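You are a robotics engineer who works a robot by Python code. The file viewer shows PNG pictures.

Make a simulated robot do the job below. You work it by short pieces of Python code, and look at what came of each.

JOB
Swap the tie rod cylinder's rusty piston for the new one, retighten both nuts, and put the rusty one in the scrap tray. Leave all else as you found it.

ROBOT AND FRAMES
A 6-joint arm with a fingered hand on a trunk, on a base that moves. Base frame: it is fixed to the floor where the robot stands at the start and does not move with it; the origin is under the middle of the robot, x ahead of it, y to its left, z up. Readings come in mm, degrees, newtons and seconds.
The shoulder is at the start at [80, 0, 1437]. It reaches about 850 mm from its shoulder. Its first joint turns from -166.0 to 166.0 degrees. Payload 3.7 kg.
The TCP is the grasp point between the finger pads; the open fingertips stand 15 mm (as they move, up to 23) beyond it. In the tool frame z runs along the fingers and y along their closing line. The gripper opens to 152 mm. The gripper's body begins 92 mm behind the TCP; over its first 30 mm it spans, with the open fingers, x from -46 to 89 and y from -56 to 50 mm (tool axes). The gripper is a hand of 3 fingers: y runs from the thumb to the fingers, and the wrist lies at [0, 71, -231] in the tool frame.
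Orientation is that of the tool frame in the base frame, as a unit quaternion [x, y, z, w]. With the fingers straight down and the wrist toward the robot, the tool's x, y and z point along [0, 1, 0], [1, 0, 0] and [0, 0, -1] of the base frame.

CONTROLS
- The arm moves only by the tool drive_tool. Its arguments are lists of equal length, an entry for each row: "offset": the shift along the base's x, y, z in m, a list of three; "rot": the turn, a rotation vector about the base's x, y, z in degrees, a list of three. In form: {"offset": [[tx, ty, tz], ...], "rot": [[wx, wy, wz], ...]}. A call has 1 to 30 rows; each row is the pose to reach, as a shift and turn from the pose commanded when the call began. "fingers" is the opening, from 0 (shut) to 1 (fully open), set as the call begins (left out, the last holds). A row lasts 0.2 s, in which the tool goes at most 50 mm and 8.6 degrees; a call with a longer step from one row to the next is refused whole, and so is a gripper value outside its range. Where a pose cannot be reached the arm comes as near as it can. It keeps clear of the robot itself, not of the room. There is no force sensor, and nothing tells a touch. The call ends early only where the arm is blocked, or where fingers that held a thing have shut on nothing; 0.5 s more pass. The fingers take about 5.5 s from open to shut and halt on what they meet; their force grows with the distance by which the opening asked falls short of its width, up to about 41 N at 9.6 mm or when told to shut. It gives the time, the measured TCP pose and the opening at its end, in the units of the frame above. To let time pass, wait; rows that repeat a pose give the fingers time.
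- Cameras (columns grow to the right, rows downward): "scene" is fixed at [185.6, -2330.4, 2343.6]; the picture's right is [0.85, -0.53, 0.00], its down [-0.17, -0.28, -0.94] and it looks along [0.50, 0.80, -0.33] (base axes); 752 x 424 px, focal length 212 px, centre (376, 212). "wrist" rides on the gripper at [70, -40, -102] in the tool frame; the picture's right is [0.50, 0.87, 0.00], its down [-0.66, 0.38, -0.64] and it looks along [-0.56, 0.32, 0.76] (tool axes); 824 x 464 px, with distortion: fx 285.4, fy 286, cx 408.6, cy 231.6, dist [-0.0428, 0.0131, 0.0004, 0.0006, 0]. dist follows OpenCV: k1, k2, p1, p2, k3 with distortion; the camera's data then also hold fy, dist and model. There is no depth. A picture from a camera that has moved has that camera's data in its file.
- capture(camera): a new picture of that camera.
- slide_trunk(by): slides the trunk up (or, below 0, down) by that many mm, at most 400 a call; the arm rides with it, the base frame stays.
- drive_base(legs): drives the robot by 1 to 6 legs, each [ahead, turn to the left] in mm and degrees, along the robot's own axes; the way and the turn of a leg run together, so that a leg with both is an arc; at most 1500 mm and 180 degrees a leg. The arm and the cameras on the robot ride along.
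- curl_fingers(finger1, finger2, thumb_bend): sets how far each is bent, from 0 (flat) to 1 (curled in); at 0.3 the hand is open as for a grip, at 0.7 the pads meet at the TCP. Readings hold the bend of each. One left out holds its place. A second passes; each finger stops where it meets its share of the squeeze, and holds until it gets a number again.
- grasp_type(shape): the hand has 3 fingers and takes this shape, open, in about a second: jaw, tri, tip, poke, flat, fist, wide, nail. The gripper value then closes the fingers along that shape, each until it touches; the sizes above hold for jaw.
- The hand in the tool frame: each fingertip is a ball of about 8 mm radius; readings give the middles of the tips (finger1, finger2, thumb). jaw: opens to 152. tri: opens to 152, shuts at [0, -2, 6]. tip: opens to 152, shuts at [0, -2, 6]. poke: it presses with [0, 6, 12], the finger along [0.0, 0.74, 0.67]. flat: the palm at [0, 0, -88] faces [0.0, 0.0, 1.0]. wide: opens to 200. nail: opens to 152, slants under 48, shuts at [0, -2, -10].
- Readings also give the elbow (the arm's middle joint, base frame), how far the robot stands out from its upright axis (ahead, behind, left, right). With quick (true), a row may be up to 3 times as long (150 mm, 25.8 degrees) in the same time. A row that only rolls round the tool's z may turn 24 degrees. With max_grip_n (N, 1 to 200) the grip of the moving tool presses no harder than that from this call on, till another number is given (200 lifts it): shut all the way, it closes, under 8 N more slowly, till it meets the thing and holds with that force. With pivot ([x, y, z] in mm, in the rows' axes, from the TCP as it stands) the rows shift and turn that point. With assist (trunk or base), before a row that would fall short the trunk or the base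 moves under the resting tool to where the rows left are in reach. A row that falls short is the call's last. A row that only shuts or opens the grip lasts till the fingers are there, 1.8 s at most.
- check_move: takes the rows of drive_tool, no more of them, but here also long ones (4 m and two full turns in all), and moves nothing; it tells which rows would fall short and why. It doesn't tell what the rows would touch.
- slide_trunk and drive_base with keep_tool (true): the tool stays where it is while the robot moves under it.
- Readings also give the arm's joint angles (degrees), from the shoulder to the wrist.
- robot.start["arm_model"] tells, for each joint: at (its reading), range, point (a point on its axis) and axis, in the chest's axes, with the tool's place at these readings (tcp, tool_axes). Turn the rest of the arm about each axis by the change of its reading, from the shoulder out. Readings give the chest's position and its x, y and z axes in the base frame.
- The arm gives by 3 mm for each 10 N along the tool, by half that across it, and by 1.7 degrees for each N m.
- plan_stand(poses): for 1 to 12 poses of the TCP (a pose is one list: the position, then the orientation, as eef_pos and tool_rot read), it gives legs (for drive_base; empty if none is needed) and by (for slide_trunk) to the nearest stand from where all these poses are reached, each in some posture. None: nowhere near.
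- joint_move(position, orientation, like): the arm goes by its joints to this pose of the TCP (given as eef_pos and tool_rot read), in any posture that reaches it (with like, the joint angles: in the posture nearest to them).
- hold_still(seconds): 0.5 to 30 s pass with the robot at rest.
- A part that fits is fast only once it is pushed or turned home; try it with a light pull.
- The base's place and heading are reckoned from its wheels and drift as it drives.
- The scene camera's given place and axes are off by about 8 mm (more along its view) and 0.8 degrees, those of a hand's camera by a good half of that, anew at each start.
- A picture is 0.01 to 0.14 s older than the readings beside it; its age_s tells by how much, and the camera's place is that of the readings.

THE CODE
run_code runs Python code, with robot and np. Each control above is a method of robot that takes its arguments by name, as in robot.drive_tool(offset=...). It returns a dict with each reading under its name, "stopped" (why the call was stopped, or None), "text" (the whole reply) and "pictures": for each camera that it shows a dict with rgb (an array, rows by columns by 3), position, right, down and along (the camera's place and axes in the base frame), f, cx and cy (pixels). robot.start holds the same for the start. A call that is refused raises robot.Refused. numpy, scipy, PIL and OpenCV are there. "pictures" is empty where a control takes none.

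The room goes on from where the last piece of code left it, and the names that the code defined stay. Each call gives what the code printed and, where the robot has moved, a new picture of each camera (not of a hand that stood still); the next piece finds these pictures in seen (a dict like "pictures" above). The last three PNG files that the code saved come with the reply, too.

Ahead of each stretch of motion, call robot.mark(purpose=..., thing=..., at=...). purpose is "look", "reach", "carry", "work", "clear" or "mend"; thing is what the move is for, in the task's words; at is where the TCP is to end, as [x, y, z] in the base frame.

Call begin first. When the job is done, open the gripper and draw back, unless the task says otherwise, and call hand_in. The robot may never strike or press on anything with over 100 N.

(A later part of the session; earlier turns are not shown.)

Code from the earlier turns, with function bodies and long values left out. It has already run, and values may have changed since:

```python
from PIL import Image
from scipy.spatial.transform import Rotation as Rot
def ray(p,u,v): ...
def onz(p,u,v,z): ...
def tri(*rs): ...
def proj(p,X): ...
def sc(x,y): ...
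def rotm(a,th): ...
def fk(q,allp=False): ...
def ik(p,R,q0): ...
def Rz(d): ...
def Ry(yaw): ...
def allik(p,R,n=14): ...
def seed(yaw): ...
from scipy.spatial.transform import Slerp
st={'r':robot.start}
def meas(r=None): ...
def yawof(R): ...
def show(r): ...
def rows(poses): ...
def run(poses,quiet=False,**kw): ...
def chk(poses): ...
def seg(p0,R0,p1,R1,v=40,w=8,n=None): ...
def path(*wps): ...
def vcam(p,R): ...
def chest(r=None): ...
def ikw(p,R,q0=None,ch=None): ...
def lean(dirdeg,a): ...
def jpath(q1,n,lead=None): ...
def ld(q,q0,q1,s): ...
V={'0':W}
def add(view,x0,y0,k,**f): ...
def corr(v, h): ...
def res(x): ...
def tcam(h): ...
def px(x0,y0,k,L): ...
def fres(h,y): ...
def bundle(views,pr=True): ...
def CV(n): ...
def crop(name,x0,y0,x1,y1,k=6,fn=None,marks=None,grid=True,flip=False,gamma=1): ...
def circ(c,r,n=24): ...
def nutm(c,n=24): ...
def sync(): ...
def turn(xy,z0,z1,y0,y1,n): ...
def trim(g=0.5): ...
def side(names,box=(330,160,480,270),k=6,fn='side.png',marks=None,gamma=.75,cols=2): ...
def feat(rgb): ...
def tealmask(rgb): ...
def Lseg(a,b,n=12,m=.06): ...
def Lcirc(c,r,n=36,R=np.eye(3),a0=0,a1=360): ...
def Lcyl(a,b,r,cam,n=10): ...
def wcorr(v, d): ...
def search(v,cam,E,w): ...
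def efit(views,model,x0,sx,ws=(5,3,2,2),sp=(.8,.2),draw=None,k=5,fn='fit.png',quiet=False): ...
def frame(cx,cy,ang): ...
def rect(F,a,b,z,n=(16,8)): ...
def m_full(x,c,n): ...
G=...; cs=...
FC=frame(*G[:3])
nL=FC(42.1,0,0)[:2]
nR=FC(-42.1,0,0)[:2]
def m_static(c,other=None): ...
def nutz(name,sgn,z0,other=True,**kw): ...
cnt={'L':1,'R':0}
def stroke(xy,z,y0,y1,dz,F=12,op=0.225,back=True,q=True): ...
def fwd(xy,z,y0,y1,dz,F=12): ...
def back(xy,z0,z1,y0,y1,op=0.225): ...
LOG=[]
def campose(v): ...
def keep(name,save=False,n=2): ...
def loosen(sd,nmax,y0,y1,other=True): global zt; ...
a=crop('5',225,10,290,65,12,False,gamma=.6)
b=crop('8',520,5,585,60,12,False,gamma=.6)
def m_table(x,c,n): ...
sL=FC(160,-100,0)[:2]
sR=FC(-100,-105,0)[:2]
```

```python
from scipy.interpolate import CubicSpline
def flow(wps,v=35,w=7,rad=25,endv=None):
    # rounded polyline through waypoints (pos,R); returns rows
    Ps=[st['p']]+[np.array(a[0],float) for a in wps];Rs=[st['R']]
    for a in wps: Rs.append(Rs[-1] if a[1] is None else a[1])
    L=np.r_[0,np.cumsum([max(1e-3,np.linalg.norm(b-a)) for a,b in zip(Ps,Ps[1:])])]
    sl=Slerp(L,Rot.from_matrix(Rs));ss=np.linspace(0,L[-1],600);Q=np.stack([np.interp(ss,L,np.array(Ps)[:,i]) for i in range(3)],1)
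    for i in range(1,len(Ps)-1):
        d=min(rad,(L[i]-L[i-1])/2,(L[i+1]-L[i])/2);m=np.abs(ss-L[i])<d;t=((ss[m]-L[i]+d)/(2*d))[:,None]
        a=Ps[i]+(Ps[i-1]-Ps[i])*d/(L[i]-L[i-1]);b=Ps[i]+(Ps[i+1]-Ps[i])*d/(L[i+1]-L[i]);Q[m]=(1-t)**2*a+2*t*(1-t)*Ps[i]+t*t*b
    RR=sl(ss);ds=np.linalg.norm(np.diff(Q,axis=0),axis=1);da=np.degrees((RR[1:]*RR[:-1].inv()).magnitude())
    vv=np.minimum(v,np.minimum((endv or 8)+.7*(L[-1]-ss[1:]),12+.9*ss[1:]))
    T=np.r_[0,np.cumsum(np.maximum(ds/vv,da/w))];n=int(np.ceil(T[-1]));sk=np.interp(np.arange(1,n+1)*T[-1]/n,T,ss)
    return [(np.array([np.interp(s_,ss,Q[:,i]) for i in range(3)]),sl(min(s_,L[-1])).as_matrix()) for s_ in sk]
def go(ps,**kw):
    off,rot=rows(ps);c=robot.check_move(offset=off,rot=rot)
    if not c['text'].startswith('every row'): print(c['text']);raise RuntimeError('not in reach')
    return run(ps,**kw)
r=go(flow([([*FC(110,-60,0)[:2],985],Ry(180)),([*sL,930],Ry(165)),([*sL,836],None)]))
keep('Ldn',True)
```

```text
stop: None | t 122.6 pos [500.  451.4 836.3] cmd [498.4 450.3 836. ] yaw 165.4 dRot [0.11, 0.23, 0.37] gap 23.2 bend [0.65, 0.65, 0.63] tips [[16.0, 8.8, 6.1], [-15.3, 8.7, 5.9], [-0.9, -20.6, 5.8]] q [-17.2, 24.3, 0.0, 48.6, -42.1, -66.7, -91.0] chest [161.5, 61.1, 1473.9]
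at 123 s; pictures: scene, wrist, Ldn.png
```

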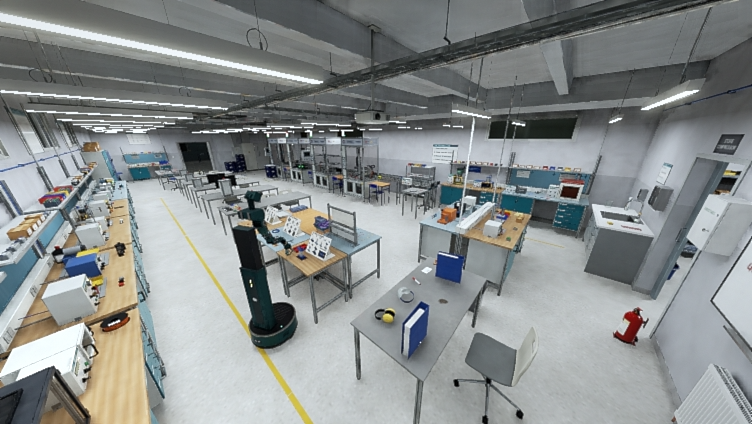

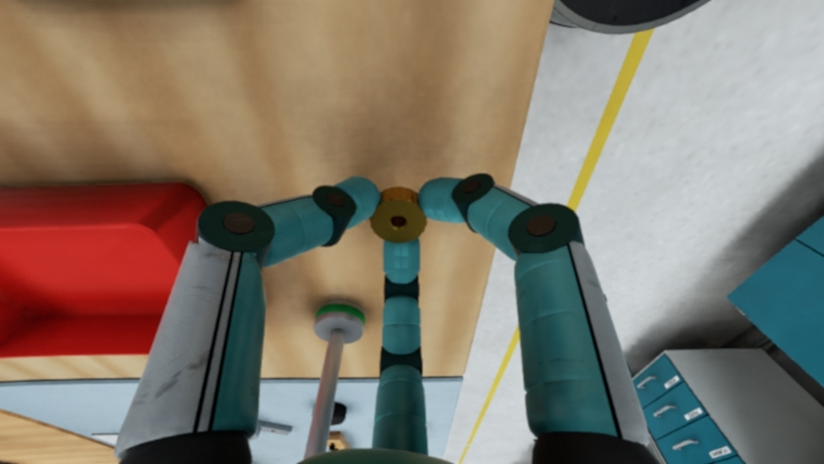

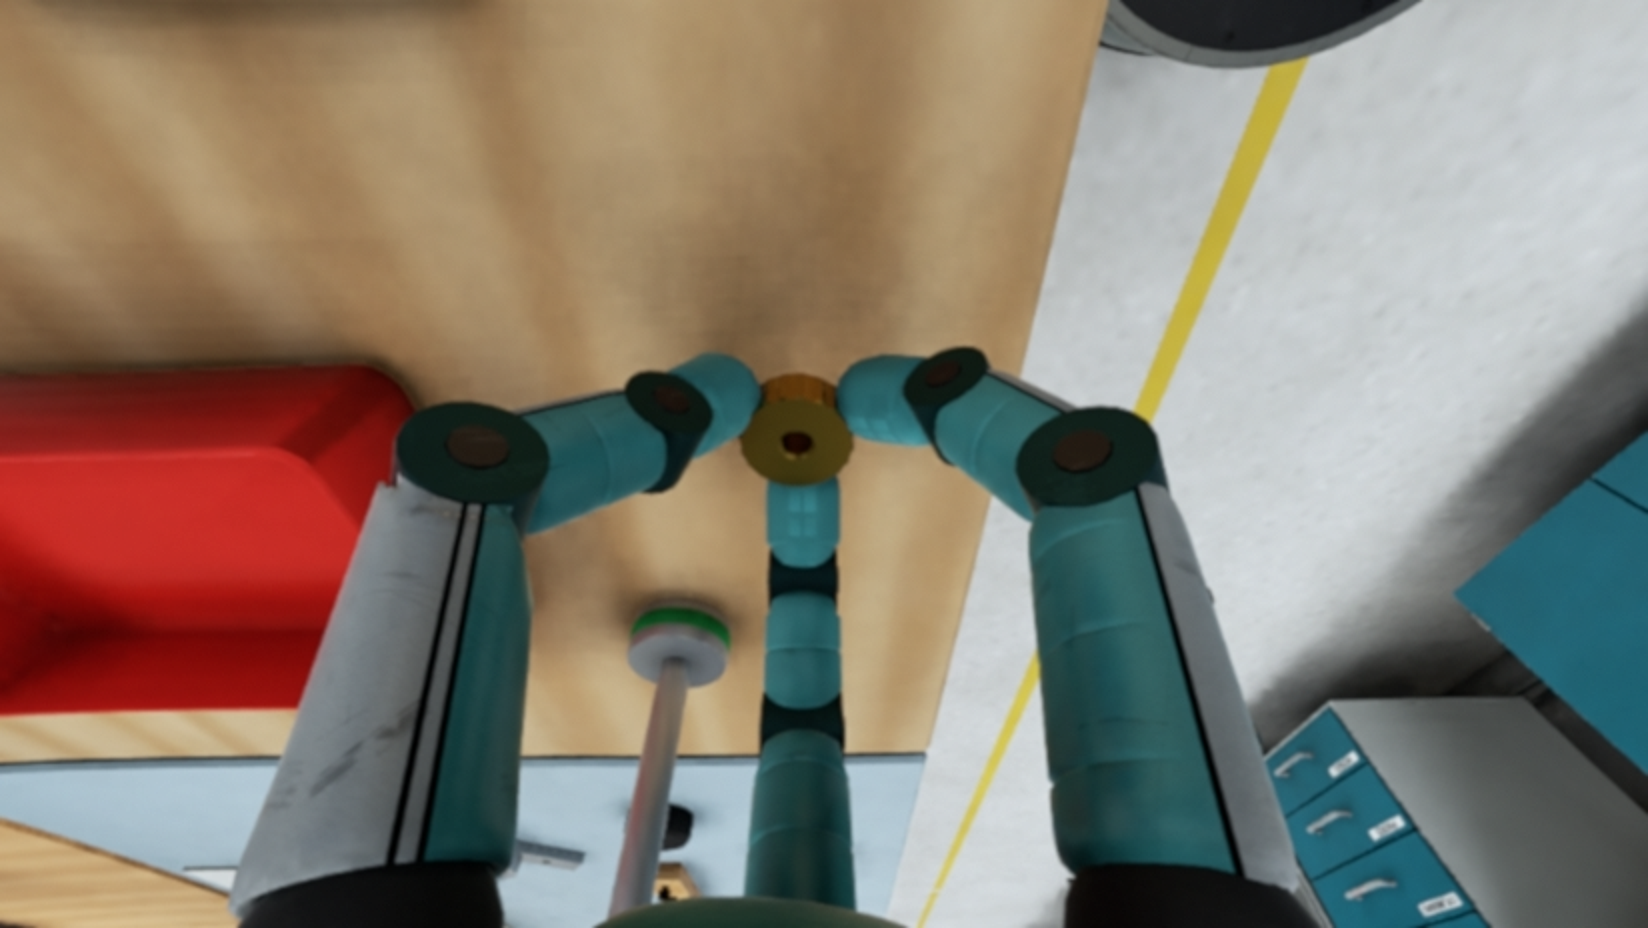

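```python
def m_table(x,c,n):
    F=frame(G[0],G[1],x[2])
    a0,a1={'2':(-20,120),'3':(40,250),'5':(0,200),'8':(-140,0),'Lup':(-140,-40),'Ldn':(85,370)}[n]
    E=[Lseg(F(a0,x[0],x[1]),F(a1,x[0],x[1]),30)]
    if n in('Ldn','Lup','8','5','3','2'): E+=[Lseg(F(x[3],-150,x[1]),F(x[3],200,x[1]),30)]
    return np.vstack(E)
q=onz(CV('Ldn'),463,375.5,798)-FC(0,0,0);a_=q@(FC(1,0,0)-FC(0,0,0));print(a_)
print(tri(ray(CV('Ldn'),462.7,375.5),ray(CV('Lup'),367,327.5)))
xt,_=efit(['2','3','5','8','Lup','Ldn'],m_table,[-160,797,106.7,a_],[10,10,1,10],ws=(4,3,2,2),draw=(200,0,824,400),k=2)
def m_np(x,c,n):
    px_,py_,zh,rh,rr,ztop=x;w=c['position']-[px_,py_,0];th=np.degrees(np.arctan2(w[1],w[0]))
    E=[Lcirc([px_,py_,zh],rh,20,a0=th+90,a1=th+275),Lcyl([px_,py_,835],[px_,py_,930],rr,c,14)]
    if n in('1','8','Lup'): E+=[Lcirc([px_,py_,ztop],4.8,8,a0=th+120,a1=th+250)]
    return np.vstack(E)
xn,_=efit(['0','1','2','8','Lup','Ldn'],m_np,[516.5,583,815,18.5,6,948],[3]*6,ws=(4,3,2,2),draw=(290,245,390,420),k=6,fn='b.png')
```

```text
413.5348285511943
(array([366.4, 682. , 794.3]), [1.3, 1.3])
fit [-160.21, 797.02, 106.78, 412.76] +- [0.74, 1.43, 0.11, 2.63] n 260 med 0.11 cam [[0.19, 0.1, 0.08, 0.07, -0.07, -0.07], [-0.18, -0.01, 0.09, 0.03, 0.06, 0.02], [-0.16, 0.03, 0.2, 0.06, 0.08, 0.03], [-0.25, -0.09, 0.17, -0.04, 0.05, 0.01], [0.15, 0.05, -0.1, -0.0, -0.08, -0.03], [0.25, -0.08, -0.44, -0.07, -0.07, 0.05]]
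Traceback (most recent call last):
  File "code31", line 16, in <module>
    xn,_=efit(['0','1','2','8','Lup','Ldn'],m_np,[516.5,583,815,18.5,6,948],[3]*6,ws=(4,3,2,2),draw=(290,245,390,420),k=6,fn='b.png')
         ~~~~^^^^^^^^^^^^^^^^^^^^^^^^^^^^^^^^^^^^^^^^^^^^^^^^^^^^^^^^^^^^^^^^^^^^^^^^^^^^^^^^^^^^^^^^^^^^^^^^^^^^^^^^^^^^^^^^^^^^^^^^
  File "code23", line 38, in efit
    T=[search(V[n],c,model(z[:nx],c,n),w) for n,c in zip(views,cams(z))]
                                                               ~~~~^^^
  File "code23", line 36, in <lambda>
    cams=lambda z:[wcorr(b,z[nx+6*i:nx+6*i+6]) for i,b in enumerate(base)]
                   ~~~~~^^^^^^^^^^^^^^^^^^^^^^
  File "code23", line 21, in wcorr
    p=v['pose'][0];Q=Rot.from_rotvec(np.radians(d[3:6])).as_matrix();o=dict(v)
      ~^^^^^^^^
KeyError: 'pose'
at 123 s; pictures: none, as the robot has not moved
```

```python
for n in V: V[n]['pose']=campose(V[n])
xn,cn=efit(['0','1','2','8','Lup','Ldn'],m_np,[516.5,583,815,18.5,6,948],[3]*6,ws=(4,3,2,2),draw=(290,245,390,420),k=6,fn='b.png')
_=crop('Ldn',300,285,380,355,12,'a.png',marks=np.vstack([circ([*xn[:2],xn[2]],xn[3]),circ([*xn[:2],798],xn[3])]),gamma=.7)
```

```text
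fit [516.31, 582.74, 817.09, 18.93, 5.77, 947.33] +- [0.52, 0.87, 0.83, 0.18, 0.07, 0.56] n 230 med 0.17 cam [[0.15, 0.39, 0.13, 0.03, -0.07, 0.1], [-0.33, -0.13, -0.59, -0.11, 0.09, 0.07], [0.19, -0.02, 0.04, 0.02, 0.03, -0.06], [-0.42, -0.28, 0.09, -0.02, 0.09, 0.13], [0.34, -0.01, 0.17, -0.01, -0.03, -0.08], [0.08, 0.06, 0.05, 0.0, 0.02, -0.01]]
at 123 s; pictures: b.png, a.png
```

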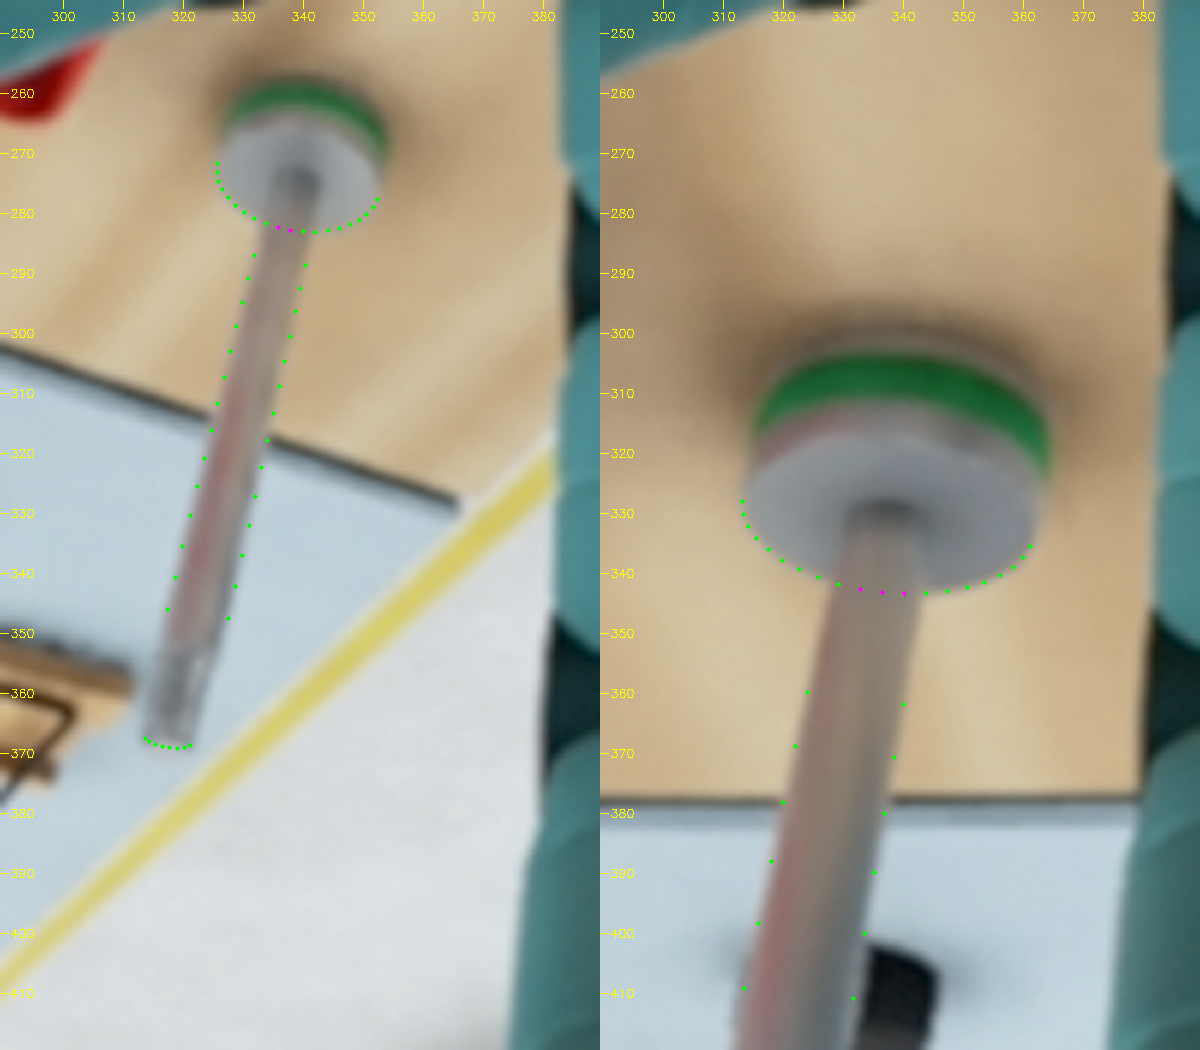

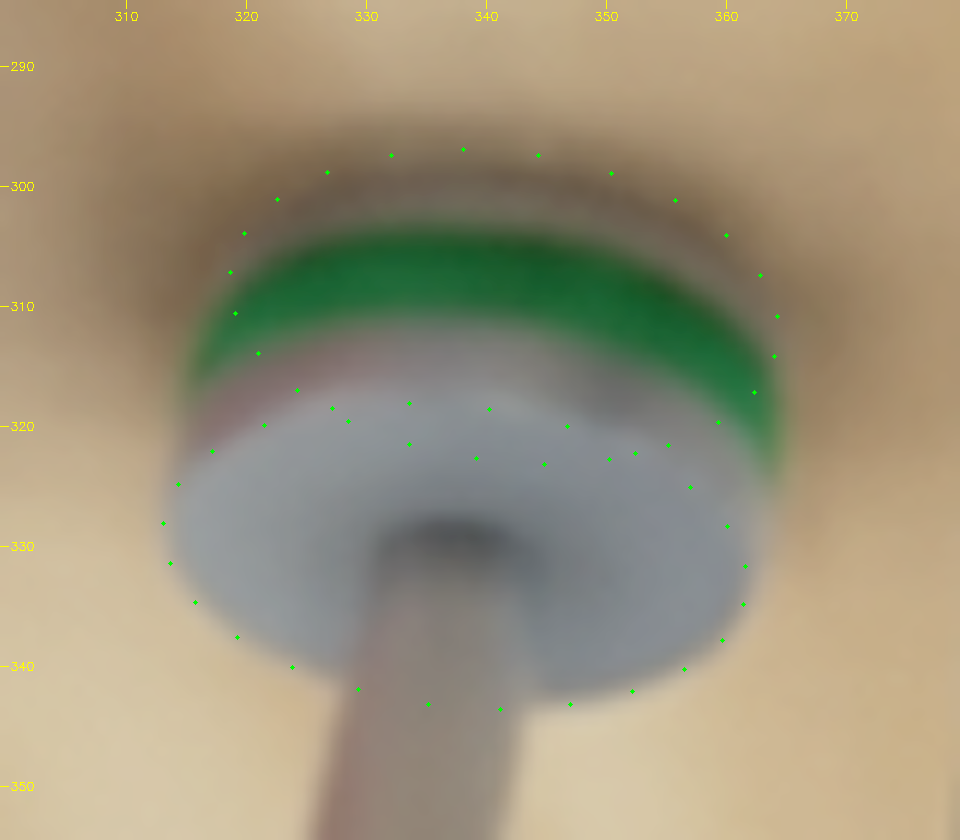

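```python
r=run(path(([*sL,824],None,12),([*sL,818.8],None,3)))
keep('Lset0')
robot.mark(purpose='clear',thing='left nut',at=[*sL,845])
r=run([([*sL,819],Ry(165)),([*sL,819.3],Ry(165)),([*sL,820.5],Ry(165)),([*sL,828],Ry(165)),([*sL,845],Ry(165))],fingers=0.25)
keep('Lset1')
side(['Ldn','Lset0','Lset1'],box=(330,140,480,260),k=5,cols=3)
```

```text
stop: None | t 124.5 pos [497.6 450.1 818.5] cmd [498.4 450.3 818.8] yaw 165.5 dRot [0.02, 0.16, 0.46] gap 23.7 bend [0.65, 0.65, 0.63] tips [[16.0, 8.8, 6.1], [-15.3, 8.7, 5.9], [-0.9, -20.6, 5.8]] q [-17.2, 26.1, 0.0, 41.4, -43.8, -62.7, -87.0] chest [161.5, 61.2, 1473.9]
stop: None | t 126.9 pos [498.  450.1 844.5] cmd [498.4 450.3 845. ] yaw 165.4 dRot [0.09, 0.07, 0.37] gap 37.3 bend [0.6, 0.6, 0.6] tips [[23.2, 12.1, 5.3], [-23.3, 12.7, 5.9], [-0.1, -26.6, 6.2]] q [-17.3, 23.0, 0.0, 53.0, -41.3, -68.9, -93.1] chest [161.5, 61.3, 1473.9]
at 127 s; pictures: scene, wrist
```

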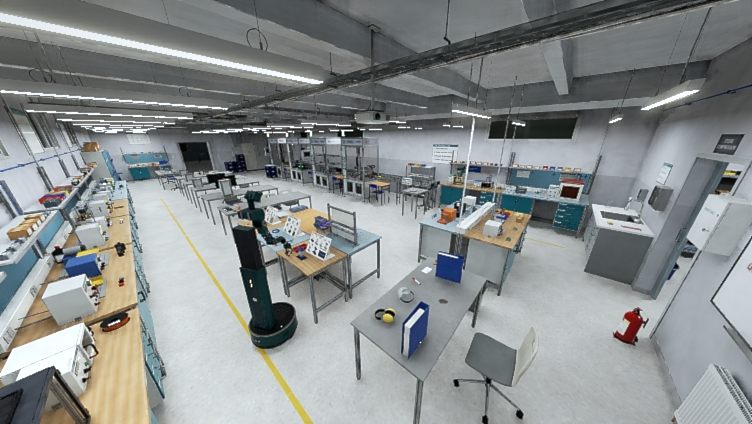

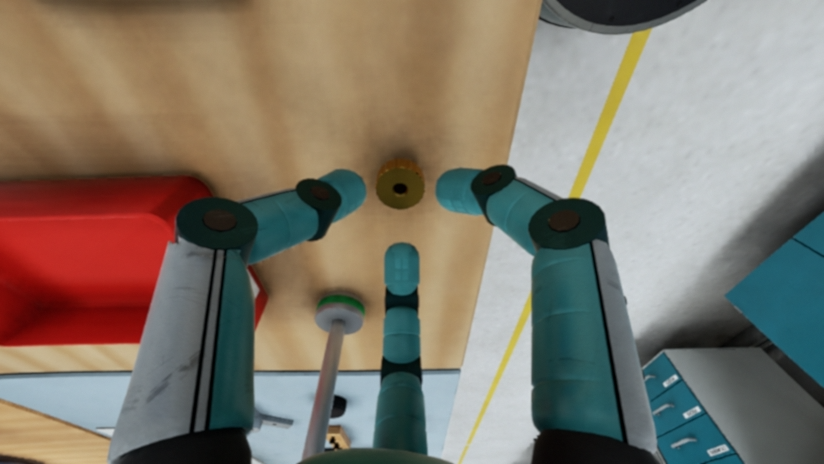

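```python
side(['Ldn','Lset0','Lset1'],box=(330,140,480,260),k=4,cols=3,fn='s3.png')
xL,_=efit(['Lset1'],lambda x,c,n:Lcirc(x,12.76,48),[*sL,817],[4,4,3],draw=(350,140,450,230))
robot.mark(purpose='reach',thing='right nut',at=[*nR,958])
r=go(flow([([*FC(140,-100,0)[:2],960],Ry(155)),([*FC(20,-80,0)[:2],1005],Ry(120)),([*nR,1005],Ry(102)),([*nR,976],Ry(88))],rad=40),fingers=0.235)
keep('R_pre');nutz('R_pre',-1,956.75,False,draw=(250,40,560,280),k=4)
```

```text
fit [498.1, 451.32, 815.17] +- [0.8, 0.87, 0.96] n 46 med 0.27 cam [[0.01, -0.04, 0.13, 0.05, 0.05, -0.0]]
stop: None | t 130.2 pos [651.5 285.4 974.7] cmd [652.2 285.4 976. ] yaw 88.1 dRot [0.23, 0.23, 0.05] gap 35.8 bend [0.61, 0.61, 0.61] tips [[23.2, 12.1, 5.3], [-23.3, 12.7, 5.9], [0.3, -26.3, 5.7]] q [13.1, 36.8, 0.0, 57.5, -36.6, -112.8, -68.2] chest [161.8, 61.1, 1473.9]
R_pre nut top 956.59 true tcp-nut [-1.1 -1.1 18.3]
at 130 s; pictures: scene, wrist, s3.png, fit.png
```

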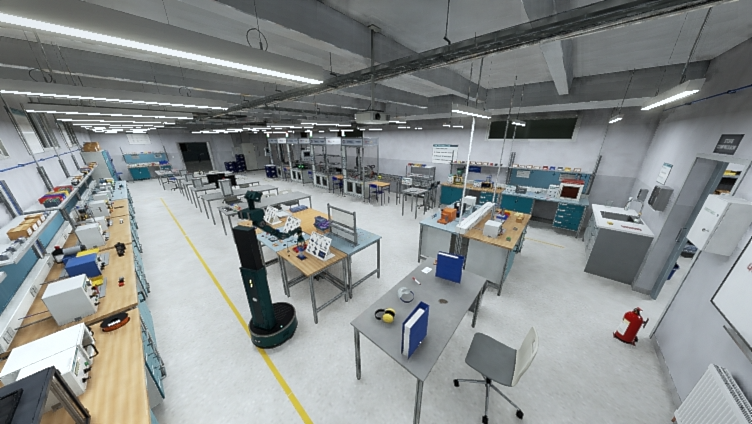

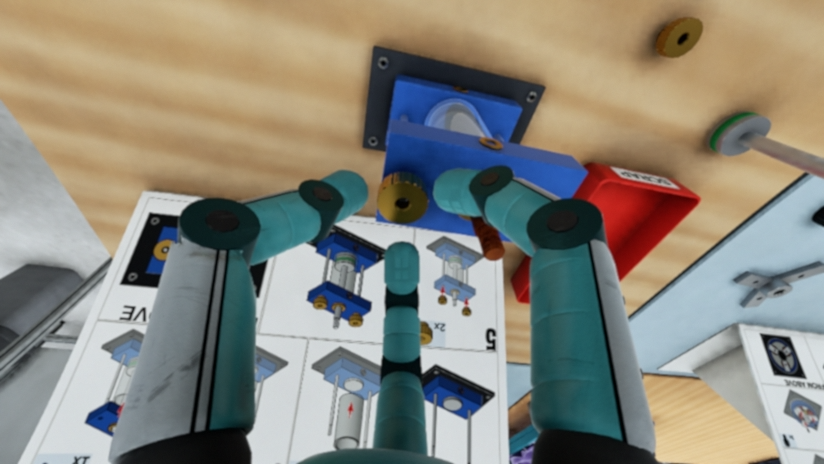

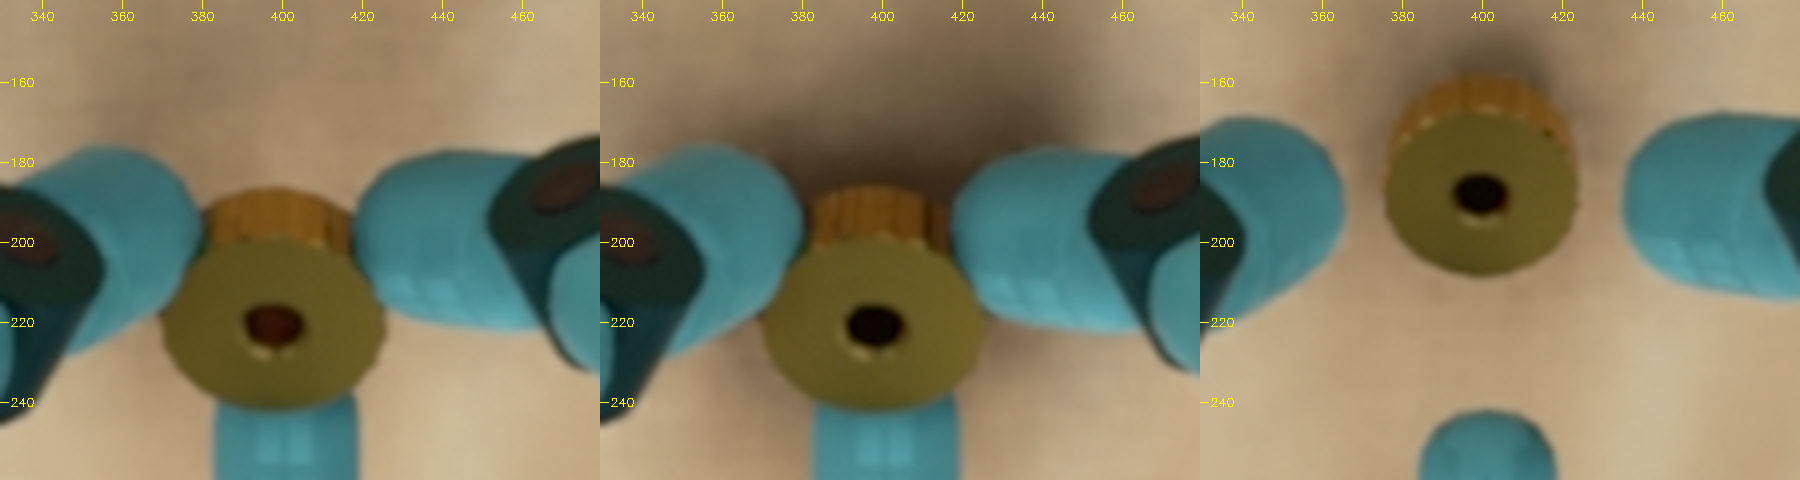

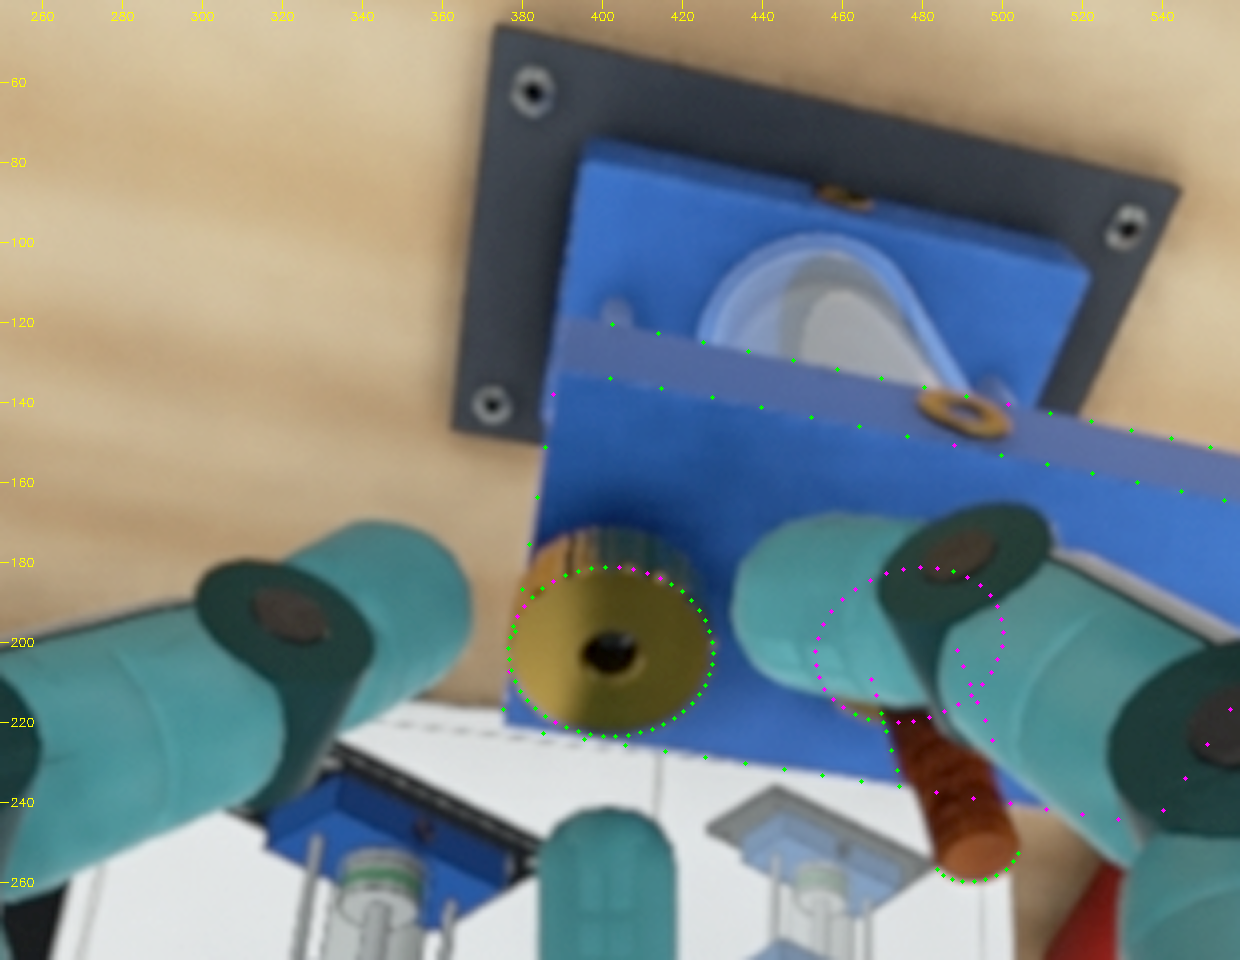

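```python
xL,_=efit(['Lset1','R_pre'],lambda x,c,n:Lcirc(x,12.76,48),xL,[4,4,3])
st['p']=st['p']+np.array([-.5,-.4,-.5])
r=go(path(([*nR,958.3],Ry(74.5),7)),fingers=0.225)
keep('R0');zt=nutz('R0',-1,956.75,False)
robot.mark(purpose='work',thing='right nut',at=[*nR,962])
def loosen(sd,nmax,y0,y1,other=True,pull=2.2,F=12):
    global zt
    xy,sgn=(nL,1) if sd=='L' else (nR,-1)
    for i in range(nmax):
        r=fwd(xy,zt+1.2,y0,y1,pull,F);cnt[sd]+=1
        if r['stopped']:return 'stopped'
        n='%s%da'%(sd,cnt[sd]);keep(n,False,1);za=nutz(n,sgn,zt+.3,other);print('   gap',r['finger_gap'],r['clock'])
        if za>zt+.75: return 'free?'
        r=back(xy,zt+1.2+pull,zt+1.4,y1,y0)
        if r['stopped']:return 'stopped'
        n='%s%d'%(sd,cnt[sd]);keep(n,False,1);zb=nutz(n,sgn,zt+.2,other);LOG.append((n,za,zb))
        if abs(zb-zt)>.8: return 'odd'
        zt=zb
print(loosen('R',1,74.5,139,False,.7,22) or loosen('R',2,74.5,139,False,.7))
side(['R0','R1a','R1',list(V)[-1]],box=(330,150,530,300),k=4)
```

```text
fit [498.47, 450.88, 814.87] +- [0.67, 0.76, 0.87] n 91 med 0.21 cam [[0.38, -0.46, -0.17, 0.04, 0.04, -0.0], [-0.39, 0.48, 0.19, 0.1, 0.11, -0.01]]
stop: None | t 131.3 pos [651.8 284.4 957.9] cmd [652.2 285.4 958.3] yaw 75.1 dRot [0.23, -0.03, 0.55] gap 35.2 bend [0.61, 0.61, 0.61] tips [[22.0, 13.6, 5.5], [-22.1, 12.7, 5.9], [0.3, -26.3, 5.7]] q [14.2, 41.0, 0.0, 45.9, -30.8, -113.2, -52.8] chest [161.5, 61.0, 1473.9]
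R0 nut top 956.63 true tcp-nut [-0.4 -0.8  1.9]
R1a nut top 956.63 true tcp-nut [-0.5 -1.2  1.1]
   gap 22.4 133.3
R1 nut top 956.94 true tcp-nut [0.1 0.6 1.5]
R2a nut top 956.54 true tcp-nut [0.  0.8 1.6]
   gap 23.2 137.6
R2 nut top 957.08 true tcp-nut [0.1 0.6 2. ]
R3a nut top 956.65 true tcp-nut [-0.1 -0.3  1.6]
   gap 21.5 141.5
R3 nut top 957.11 true tcp-nut [-0.2  0.   1. ]
None
at 143 s; pictures: scene, wrist, side.png
```

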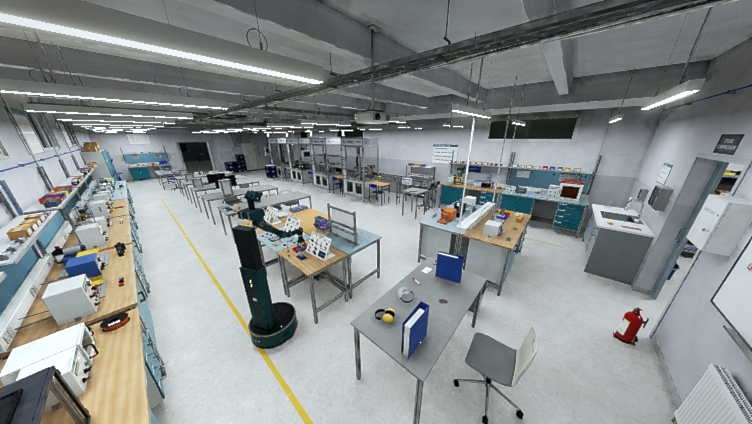

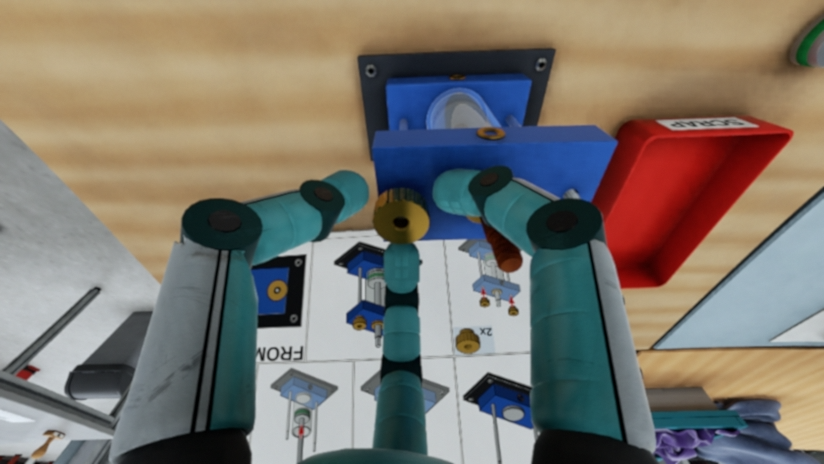

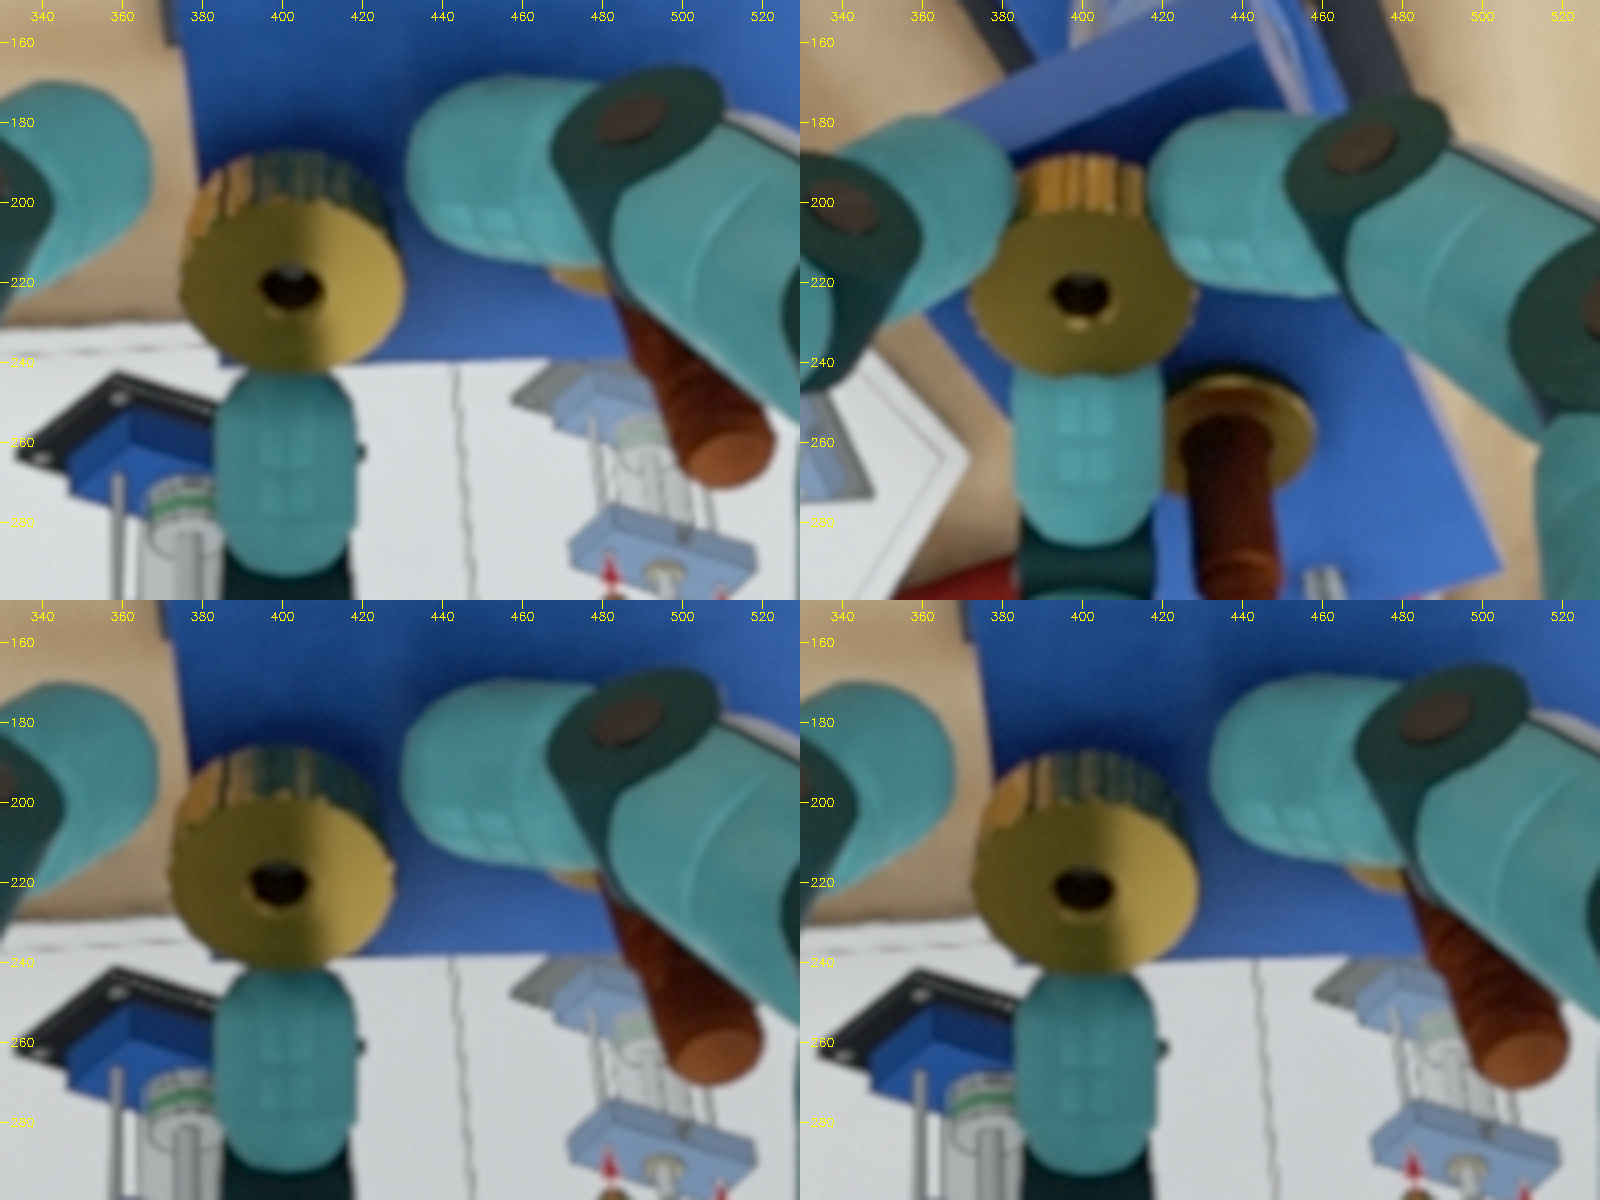

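```python
print(loosen('R',10,74.5,139,False,.7))
```

```text
R4a nut top 956.92 true tcp-nut [ 0.2 -0.1  1.4]
   gap 21.0 145.1
R4 nut top 957.27 true tcp-nut [0.5 0.7 1.7]
R5a nut top 957.02 true tcp-nut [-0.3 -0.7  2.1]
   gap 20.3 148.7
R5 nut top 957.25 true tcp-nut [0.6 0.6 1.8]
R6a nut top 957.06 true tcp-nut [0.1 0.8 1.4]
   gap 22.6 152.6
R6 nut top 957.66 true tcp-nut [0.  0.6 0.7]
R7a nut top 957.25 true tcp-nut [0.1 0.4 1.8]
   gap 22.5 156.3
R7 nut top 957.65 true tcp-nut [0.3 0.5 0.6]
R8a nut top 957.36 true tcp-nut [-0.1  0.1  2. ]
   gap 23.3 160.0
R8 nut top 957.69 true tcp-nut [-0.   0.8  2.9]
R9a nut top 957.39 true tcp-nut [-0.1 -0.4  2. ]
   gap 23.4 163.7
R9 nut top 957.87 true tcp-nut [-0.1  0.6  2.3]
R10a nut top 957.53 true tcp-nut [-0.2 -0.3  1.5]
   gap 23.6 167.5
R10 nut top 957.89 true tcp-nut [-0.2  0.   2.1]
R11a nut top 957.73 true tcp-nut [0.3 0.1 1.8]
   gap 18.3 171.5
R11 nut top 958.16 true tcp-nut [-0.2  0.4  1.6]
R12a nut top 957.95 true tcp-nut [ 0.1 -0.4  1.8]
   gap 19.2 175.5
R12 nut top 958.26 true tcp-nut [0.4 0.9 1.6]
R13a nut top 957.95 true tcp-nut [-0.6 -0.2  1.4]
   gap 21.9 179.1
R13 nut top 958.44 true tcp-nut [0.1 0.5 2.2]
None
at 181 s; pictures: scene, wrist
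```

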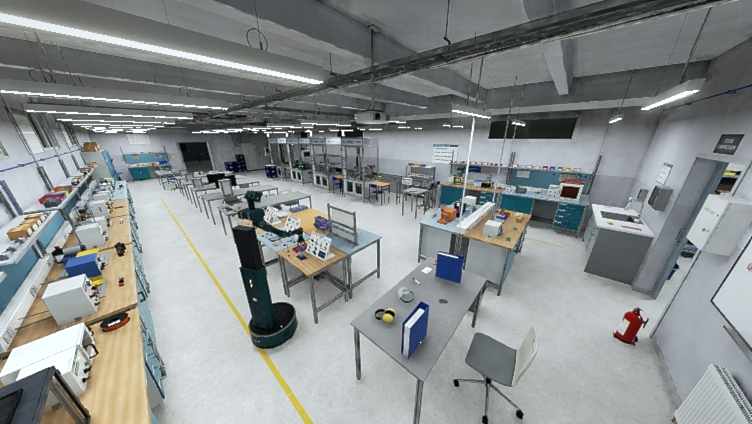

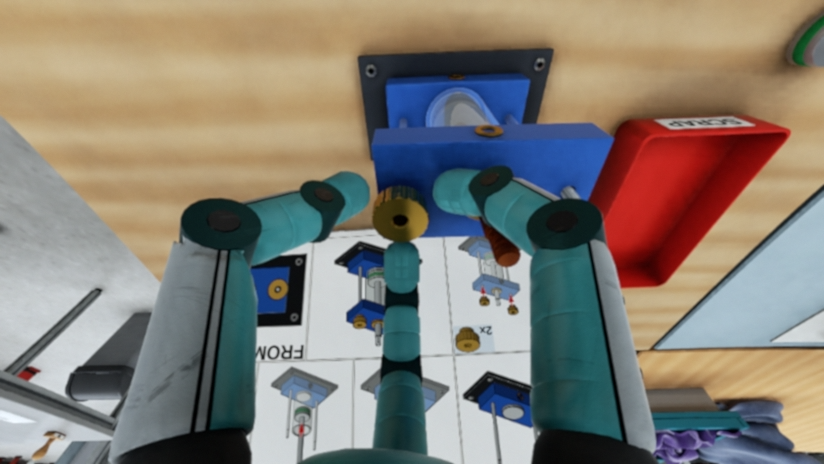

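```python
def back(xy,z0,z1,y0,y1,op=0.24):
    sg=np.sign(y1-y0);d=np.sign(z1-z0)
    return run([([*xy,z0+d*.05],Ry(y0+sg*.3)),([*xy,z0+d*.1],Ry(y0+sg*.6)),([*xy,z0+d*.2],Ry(y0+sg*1.5))]+turn(xy,z0+d*.2,z1,y0+sg*1.5,y1,5),True,fingers=op)
def fwd(xy,z,y0,y1,dz,F=12):
    sg=np.sign(y1-y0)
    return run([([*xy,z],Ry(y0+sg*.3)),([*xy,z],Ry(y0+sg*.6)),([*xy,z],Ry(y0+sg*3))]+turn(xy,z,z+dz,y0+sg*3,y1,5),True,fingers=0.0,max_grip_n=F)
st['p']=st['p']+np.array([0,.3,0.2])
print(loosen('R',8,74.5,139,False,.7))
```

```text
R14a nut top 958.15 true tcp-nut [0.2 0.  1.2]
   gap 22.2 183.2
R14 nut top 958.47 true tcp-nut [-0.5  0.4  1.4]
R15a nut top 958.57 true tcp-nut [ 0.  -0.5  1.5]
   gap 20.3 187.5
R15 nut top 958.60 true tcp-nut [-0.6  0.2  1.1]
R16a nut top 958.44 true tcp-nut [-0.1 -0.3  0.8]
   gap 20.9 191.8
R16 nut top 958.70 true tcp-nut [0.1 0.6 1.4]
R17a nut top 958.71 true tcp-nut [ 0.3 -0.   1. ]
   gap 21.1 196.5
R17 nut top 958.94 true tcp-nut [0.3 0.7 1.8]
R18a nut top 958.76 true tcp-nut [ 0.3 -1.   2.4]
   gap 20.7 200.7
R18 nut top 959.08 true tcp-nut [ 0.1 -0.3  2.1]
R19a nut top 958.96 true tcp-nut [ 0.4 -0.6  2. ]
   gap 19.7 204.8
R19 nut top 959.39 true tcp-nut [ 0.1 -0.6  1.8]
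R20a nut top 959.01 true tcp-nut [ 0.2 -1.4  2.7]
   gap 21.6 208.8
R20 nut top 959.68 true tcp-nut [-0.2  0.1  0.9]
R21a nut top 959.42 true tcp-nut [ 0.2 -0.1  0.9]
   gap 22.4 213.6
R21 nut top 959.77 true tcp-nut [0.1 0.2 1.7]
None
at 216 s; pictures: scene, wrist
```

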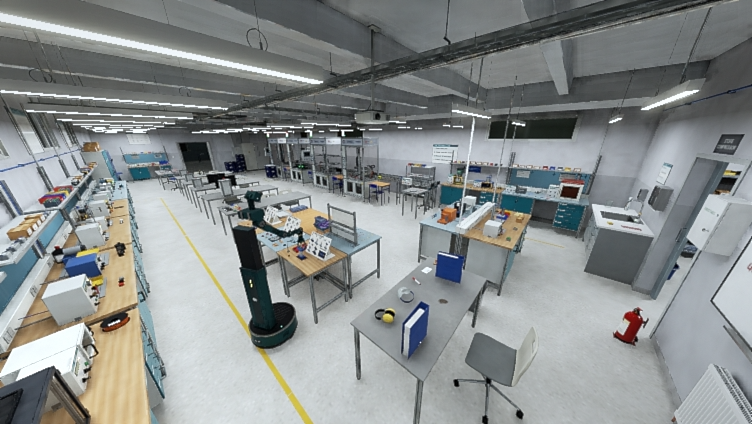

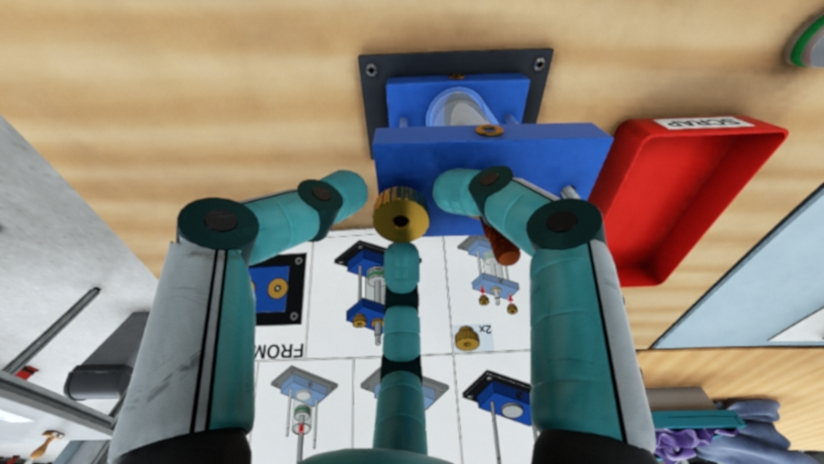

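```python
print(loosen('R',10,74.5,139,False,2.2))
side(list(V)[-2:])
```

```text
R22a nut top 959.50 true tcp-nut [0.3 0.5 1.3]
   gap 22.7 217.7
R22 nut top 959.78 true tcp-nut [-0.3 -0.1  1.8]
R23a nut top 959.85 true tcp-nut [ 0.2 -0.   1.8]
   gap 19.9 221.8
R23 nut top 959.99 true tcp-nut [0.4 0.2 1.3]
R24a nut top 959.98 true tcp-nut [-0.2  0.   1.6]
   gap 21.0 225.8
R24 nut top 960.22 true tcp-nut [0.8 0.8 0.6]
R25a nut top 959.93 true tcp-nut [0.2 0.1 1.7]
   gap 19.9 229.9
R25 nut top 960.21 true tcp-nut [1.  0.5 1.4]
R26a nut top 960.05 true tcp-nut [0.5 0.5 2. ]
   gap 22.2 233.9
R26 nut top 960.36 true tcp-nut [-0.1 -0.4  1. ]
R27a nut top 960.23 true tcp-nut [0.3 0.2 1.1]
   gap 23.1 238.0
R27 nut top 960.78 true tcp-nut [0.1 0.6 0.1]
R28a nut top 960.28 true tcp-nut [ 0.6 -0.1  1.8]
   gap 22.3 242.1
R28 nut top 960.54 true tcp-nut [0.2 0.5 2.4]
R29a nut top 961.76 true tcp-nut [0.7 0.6 1.7]
   gap 22.7 246.5
free?
at 247 s; pictures: scene, wrist, side.png
```

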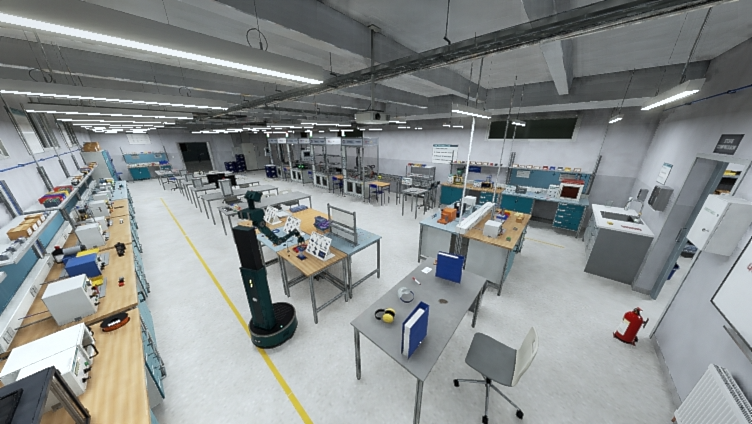

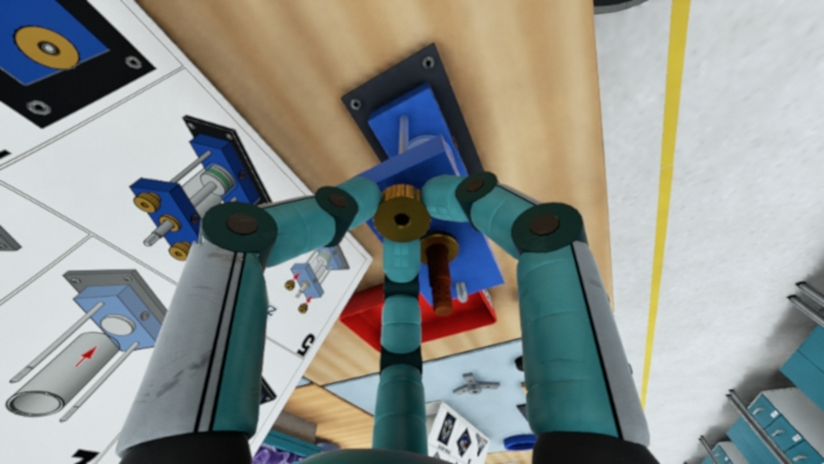

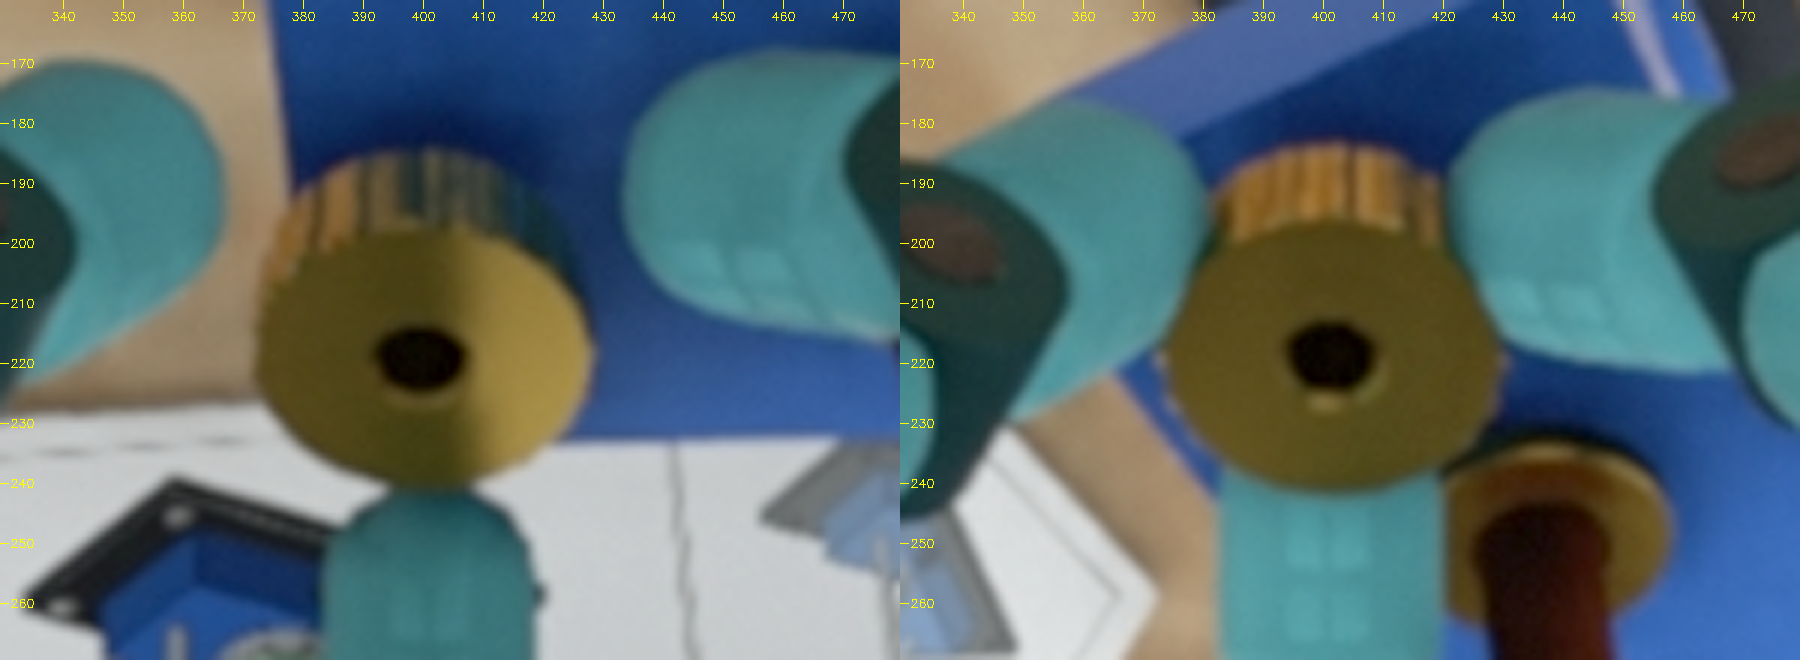

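```python
robot.mark(purpose='carry',thing='right nut',at=[*sR,817.5])
r=run(path(([*nR,972],None,4),([*nR,984],None,6)))
keep('Rup');z_=nutz('Rup',-1,981,False,draw=(330,140,500,270))
if not r['stopped'] and r['finger_gap']>17 and abs(z_-981.5)<3:
    r=go(flow([([*FC(-95,-90,0)[:2],982],Ry(139)),([*sR,930],None),([*sR,817.3],None)],endv=3))
    keep('Rset0')
```

```text
stop: None | t 248.0 pos [652.5 286.  983.9] cmd [652.2 285.4 984. ] yaw 139.1 dRot [0.26, -0.01, 0.13] gap 22.0 bend [0.64, 0.66, 0.64] tips [[17.2, 10.2, 6.4], [-14.3, 8.1, 5.7], [0.7, -19.2, 6.6]] q [12.3, 24.8, 0.0, 80.7, -37.0, -89.9, -114.6] chest [161.6, 61.8, 1473.5]
Rup nut top 982.07 true tcp-nut [0.6 0.3 1.8]
stop: None | t 250.7 pos [568.  201.3 816.7] cmd [568.2 199.8 817.3] yaw 139.3 dRot [0.1, 0.05, 0.29] gap 22.0 bend [0.64, 0.66, 0.64] tips [[17.2, 10.2, 6.4], [-14.3, 8.1, 5.7], [0.7, -19.2, 6.6]] q [17.9, 6.7, 0.0, 70.9, -40.1, -64.5, -101.5] chest [160.6, 61.5, 1473.1]
at 251 s; pictures: scene, wrist, fit.png
```

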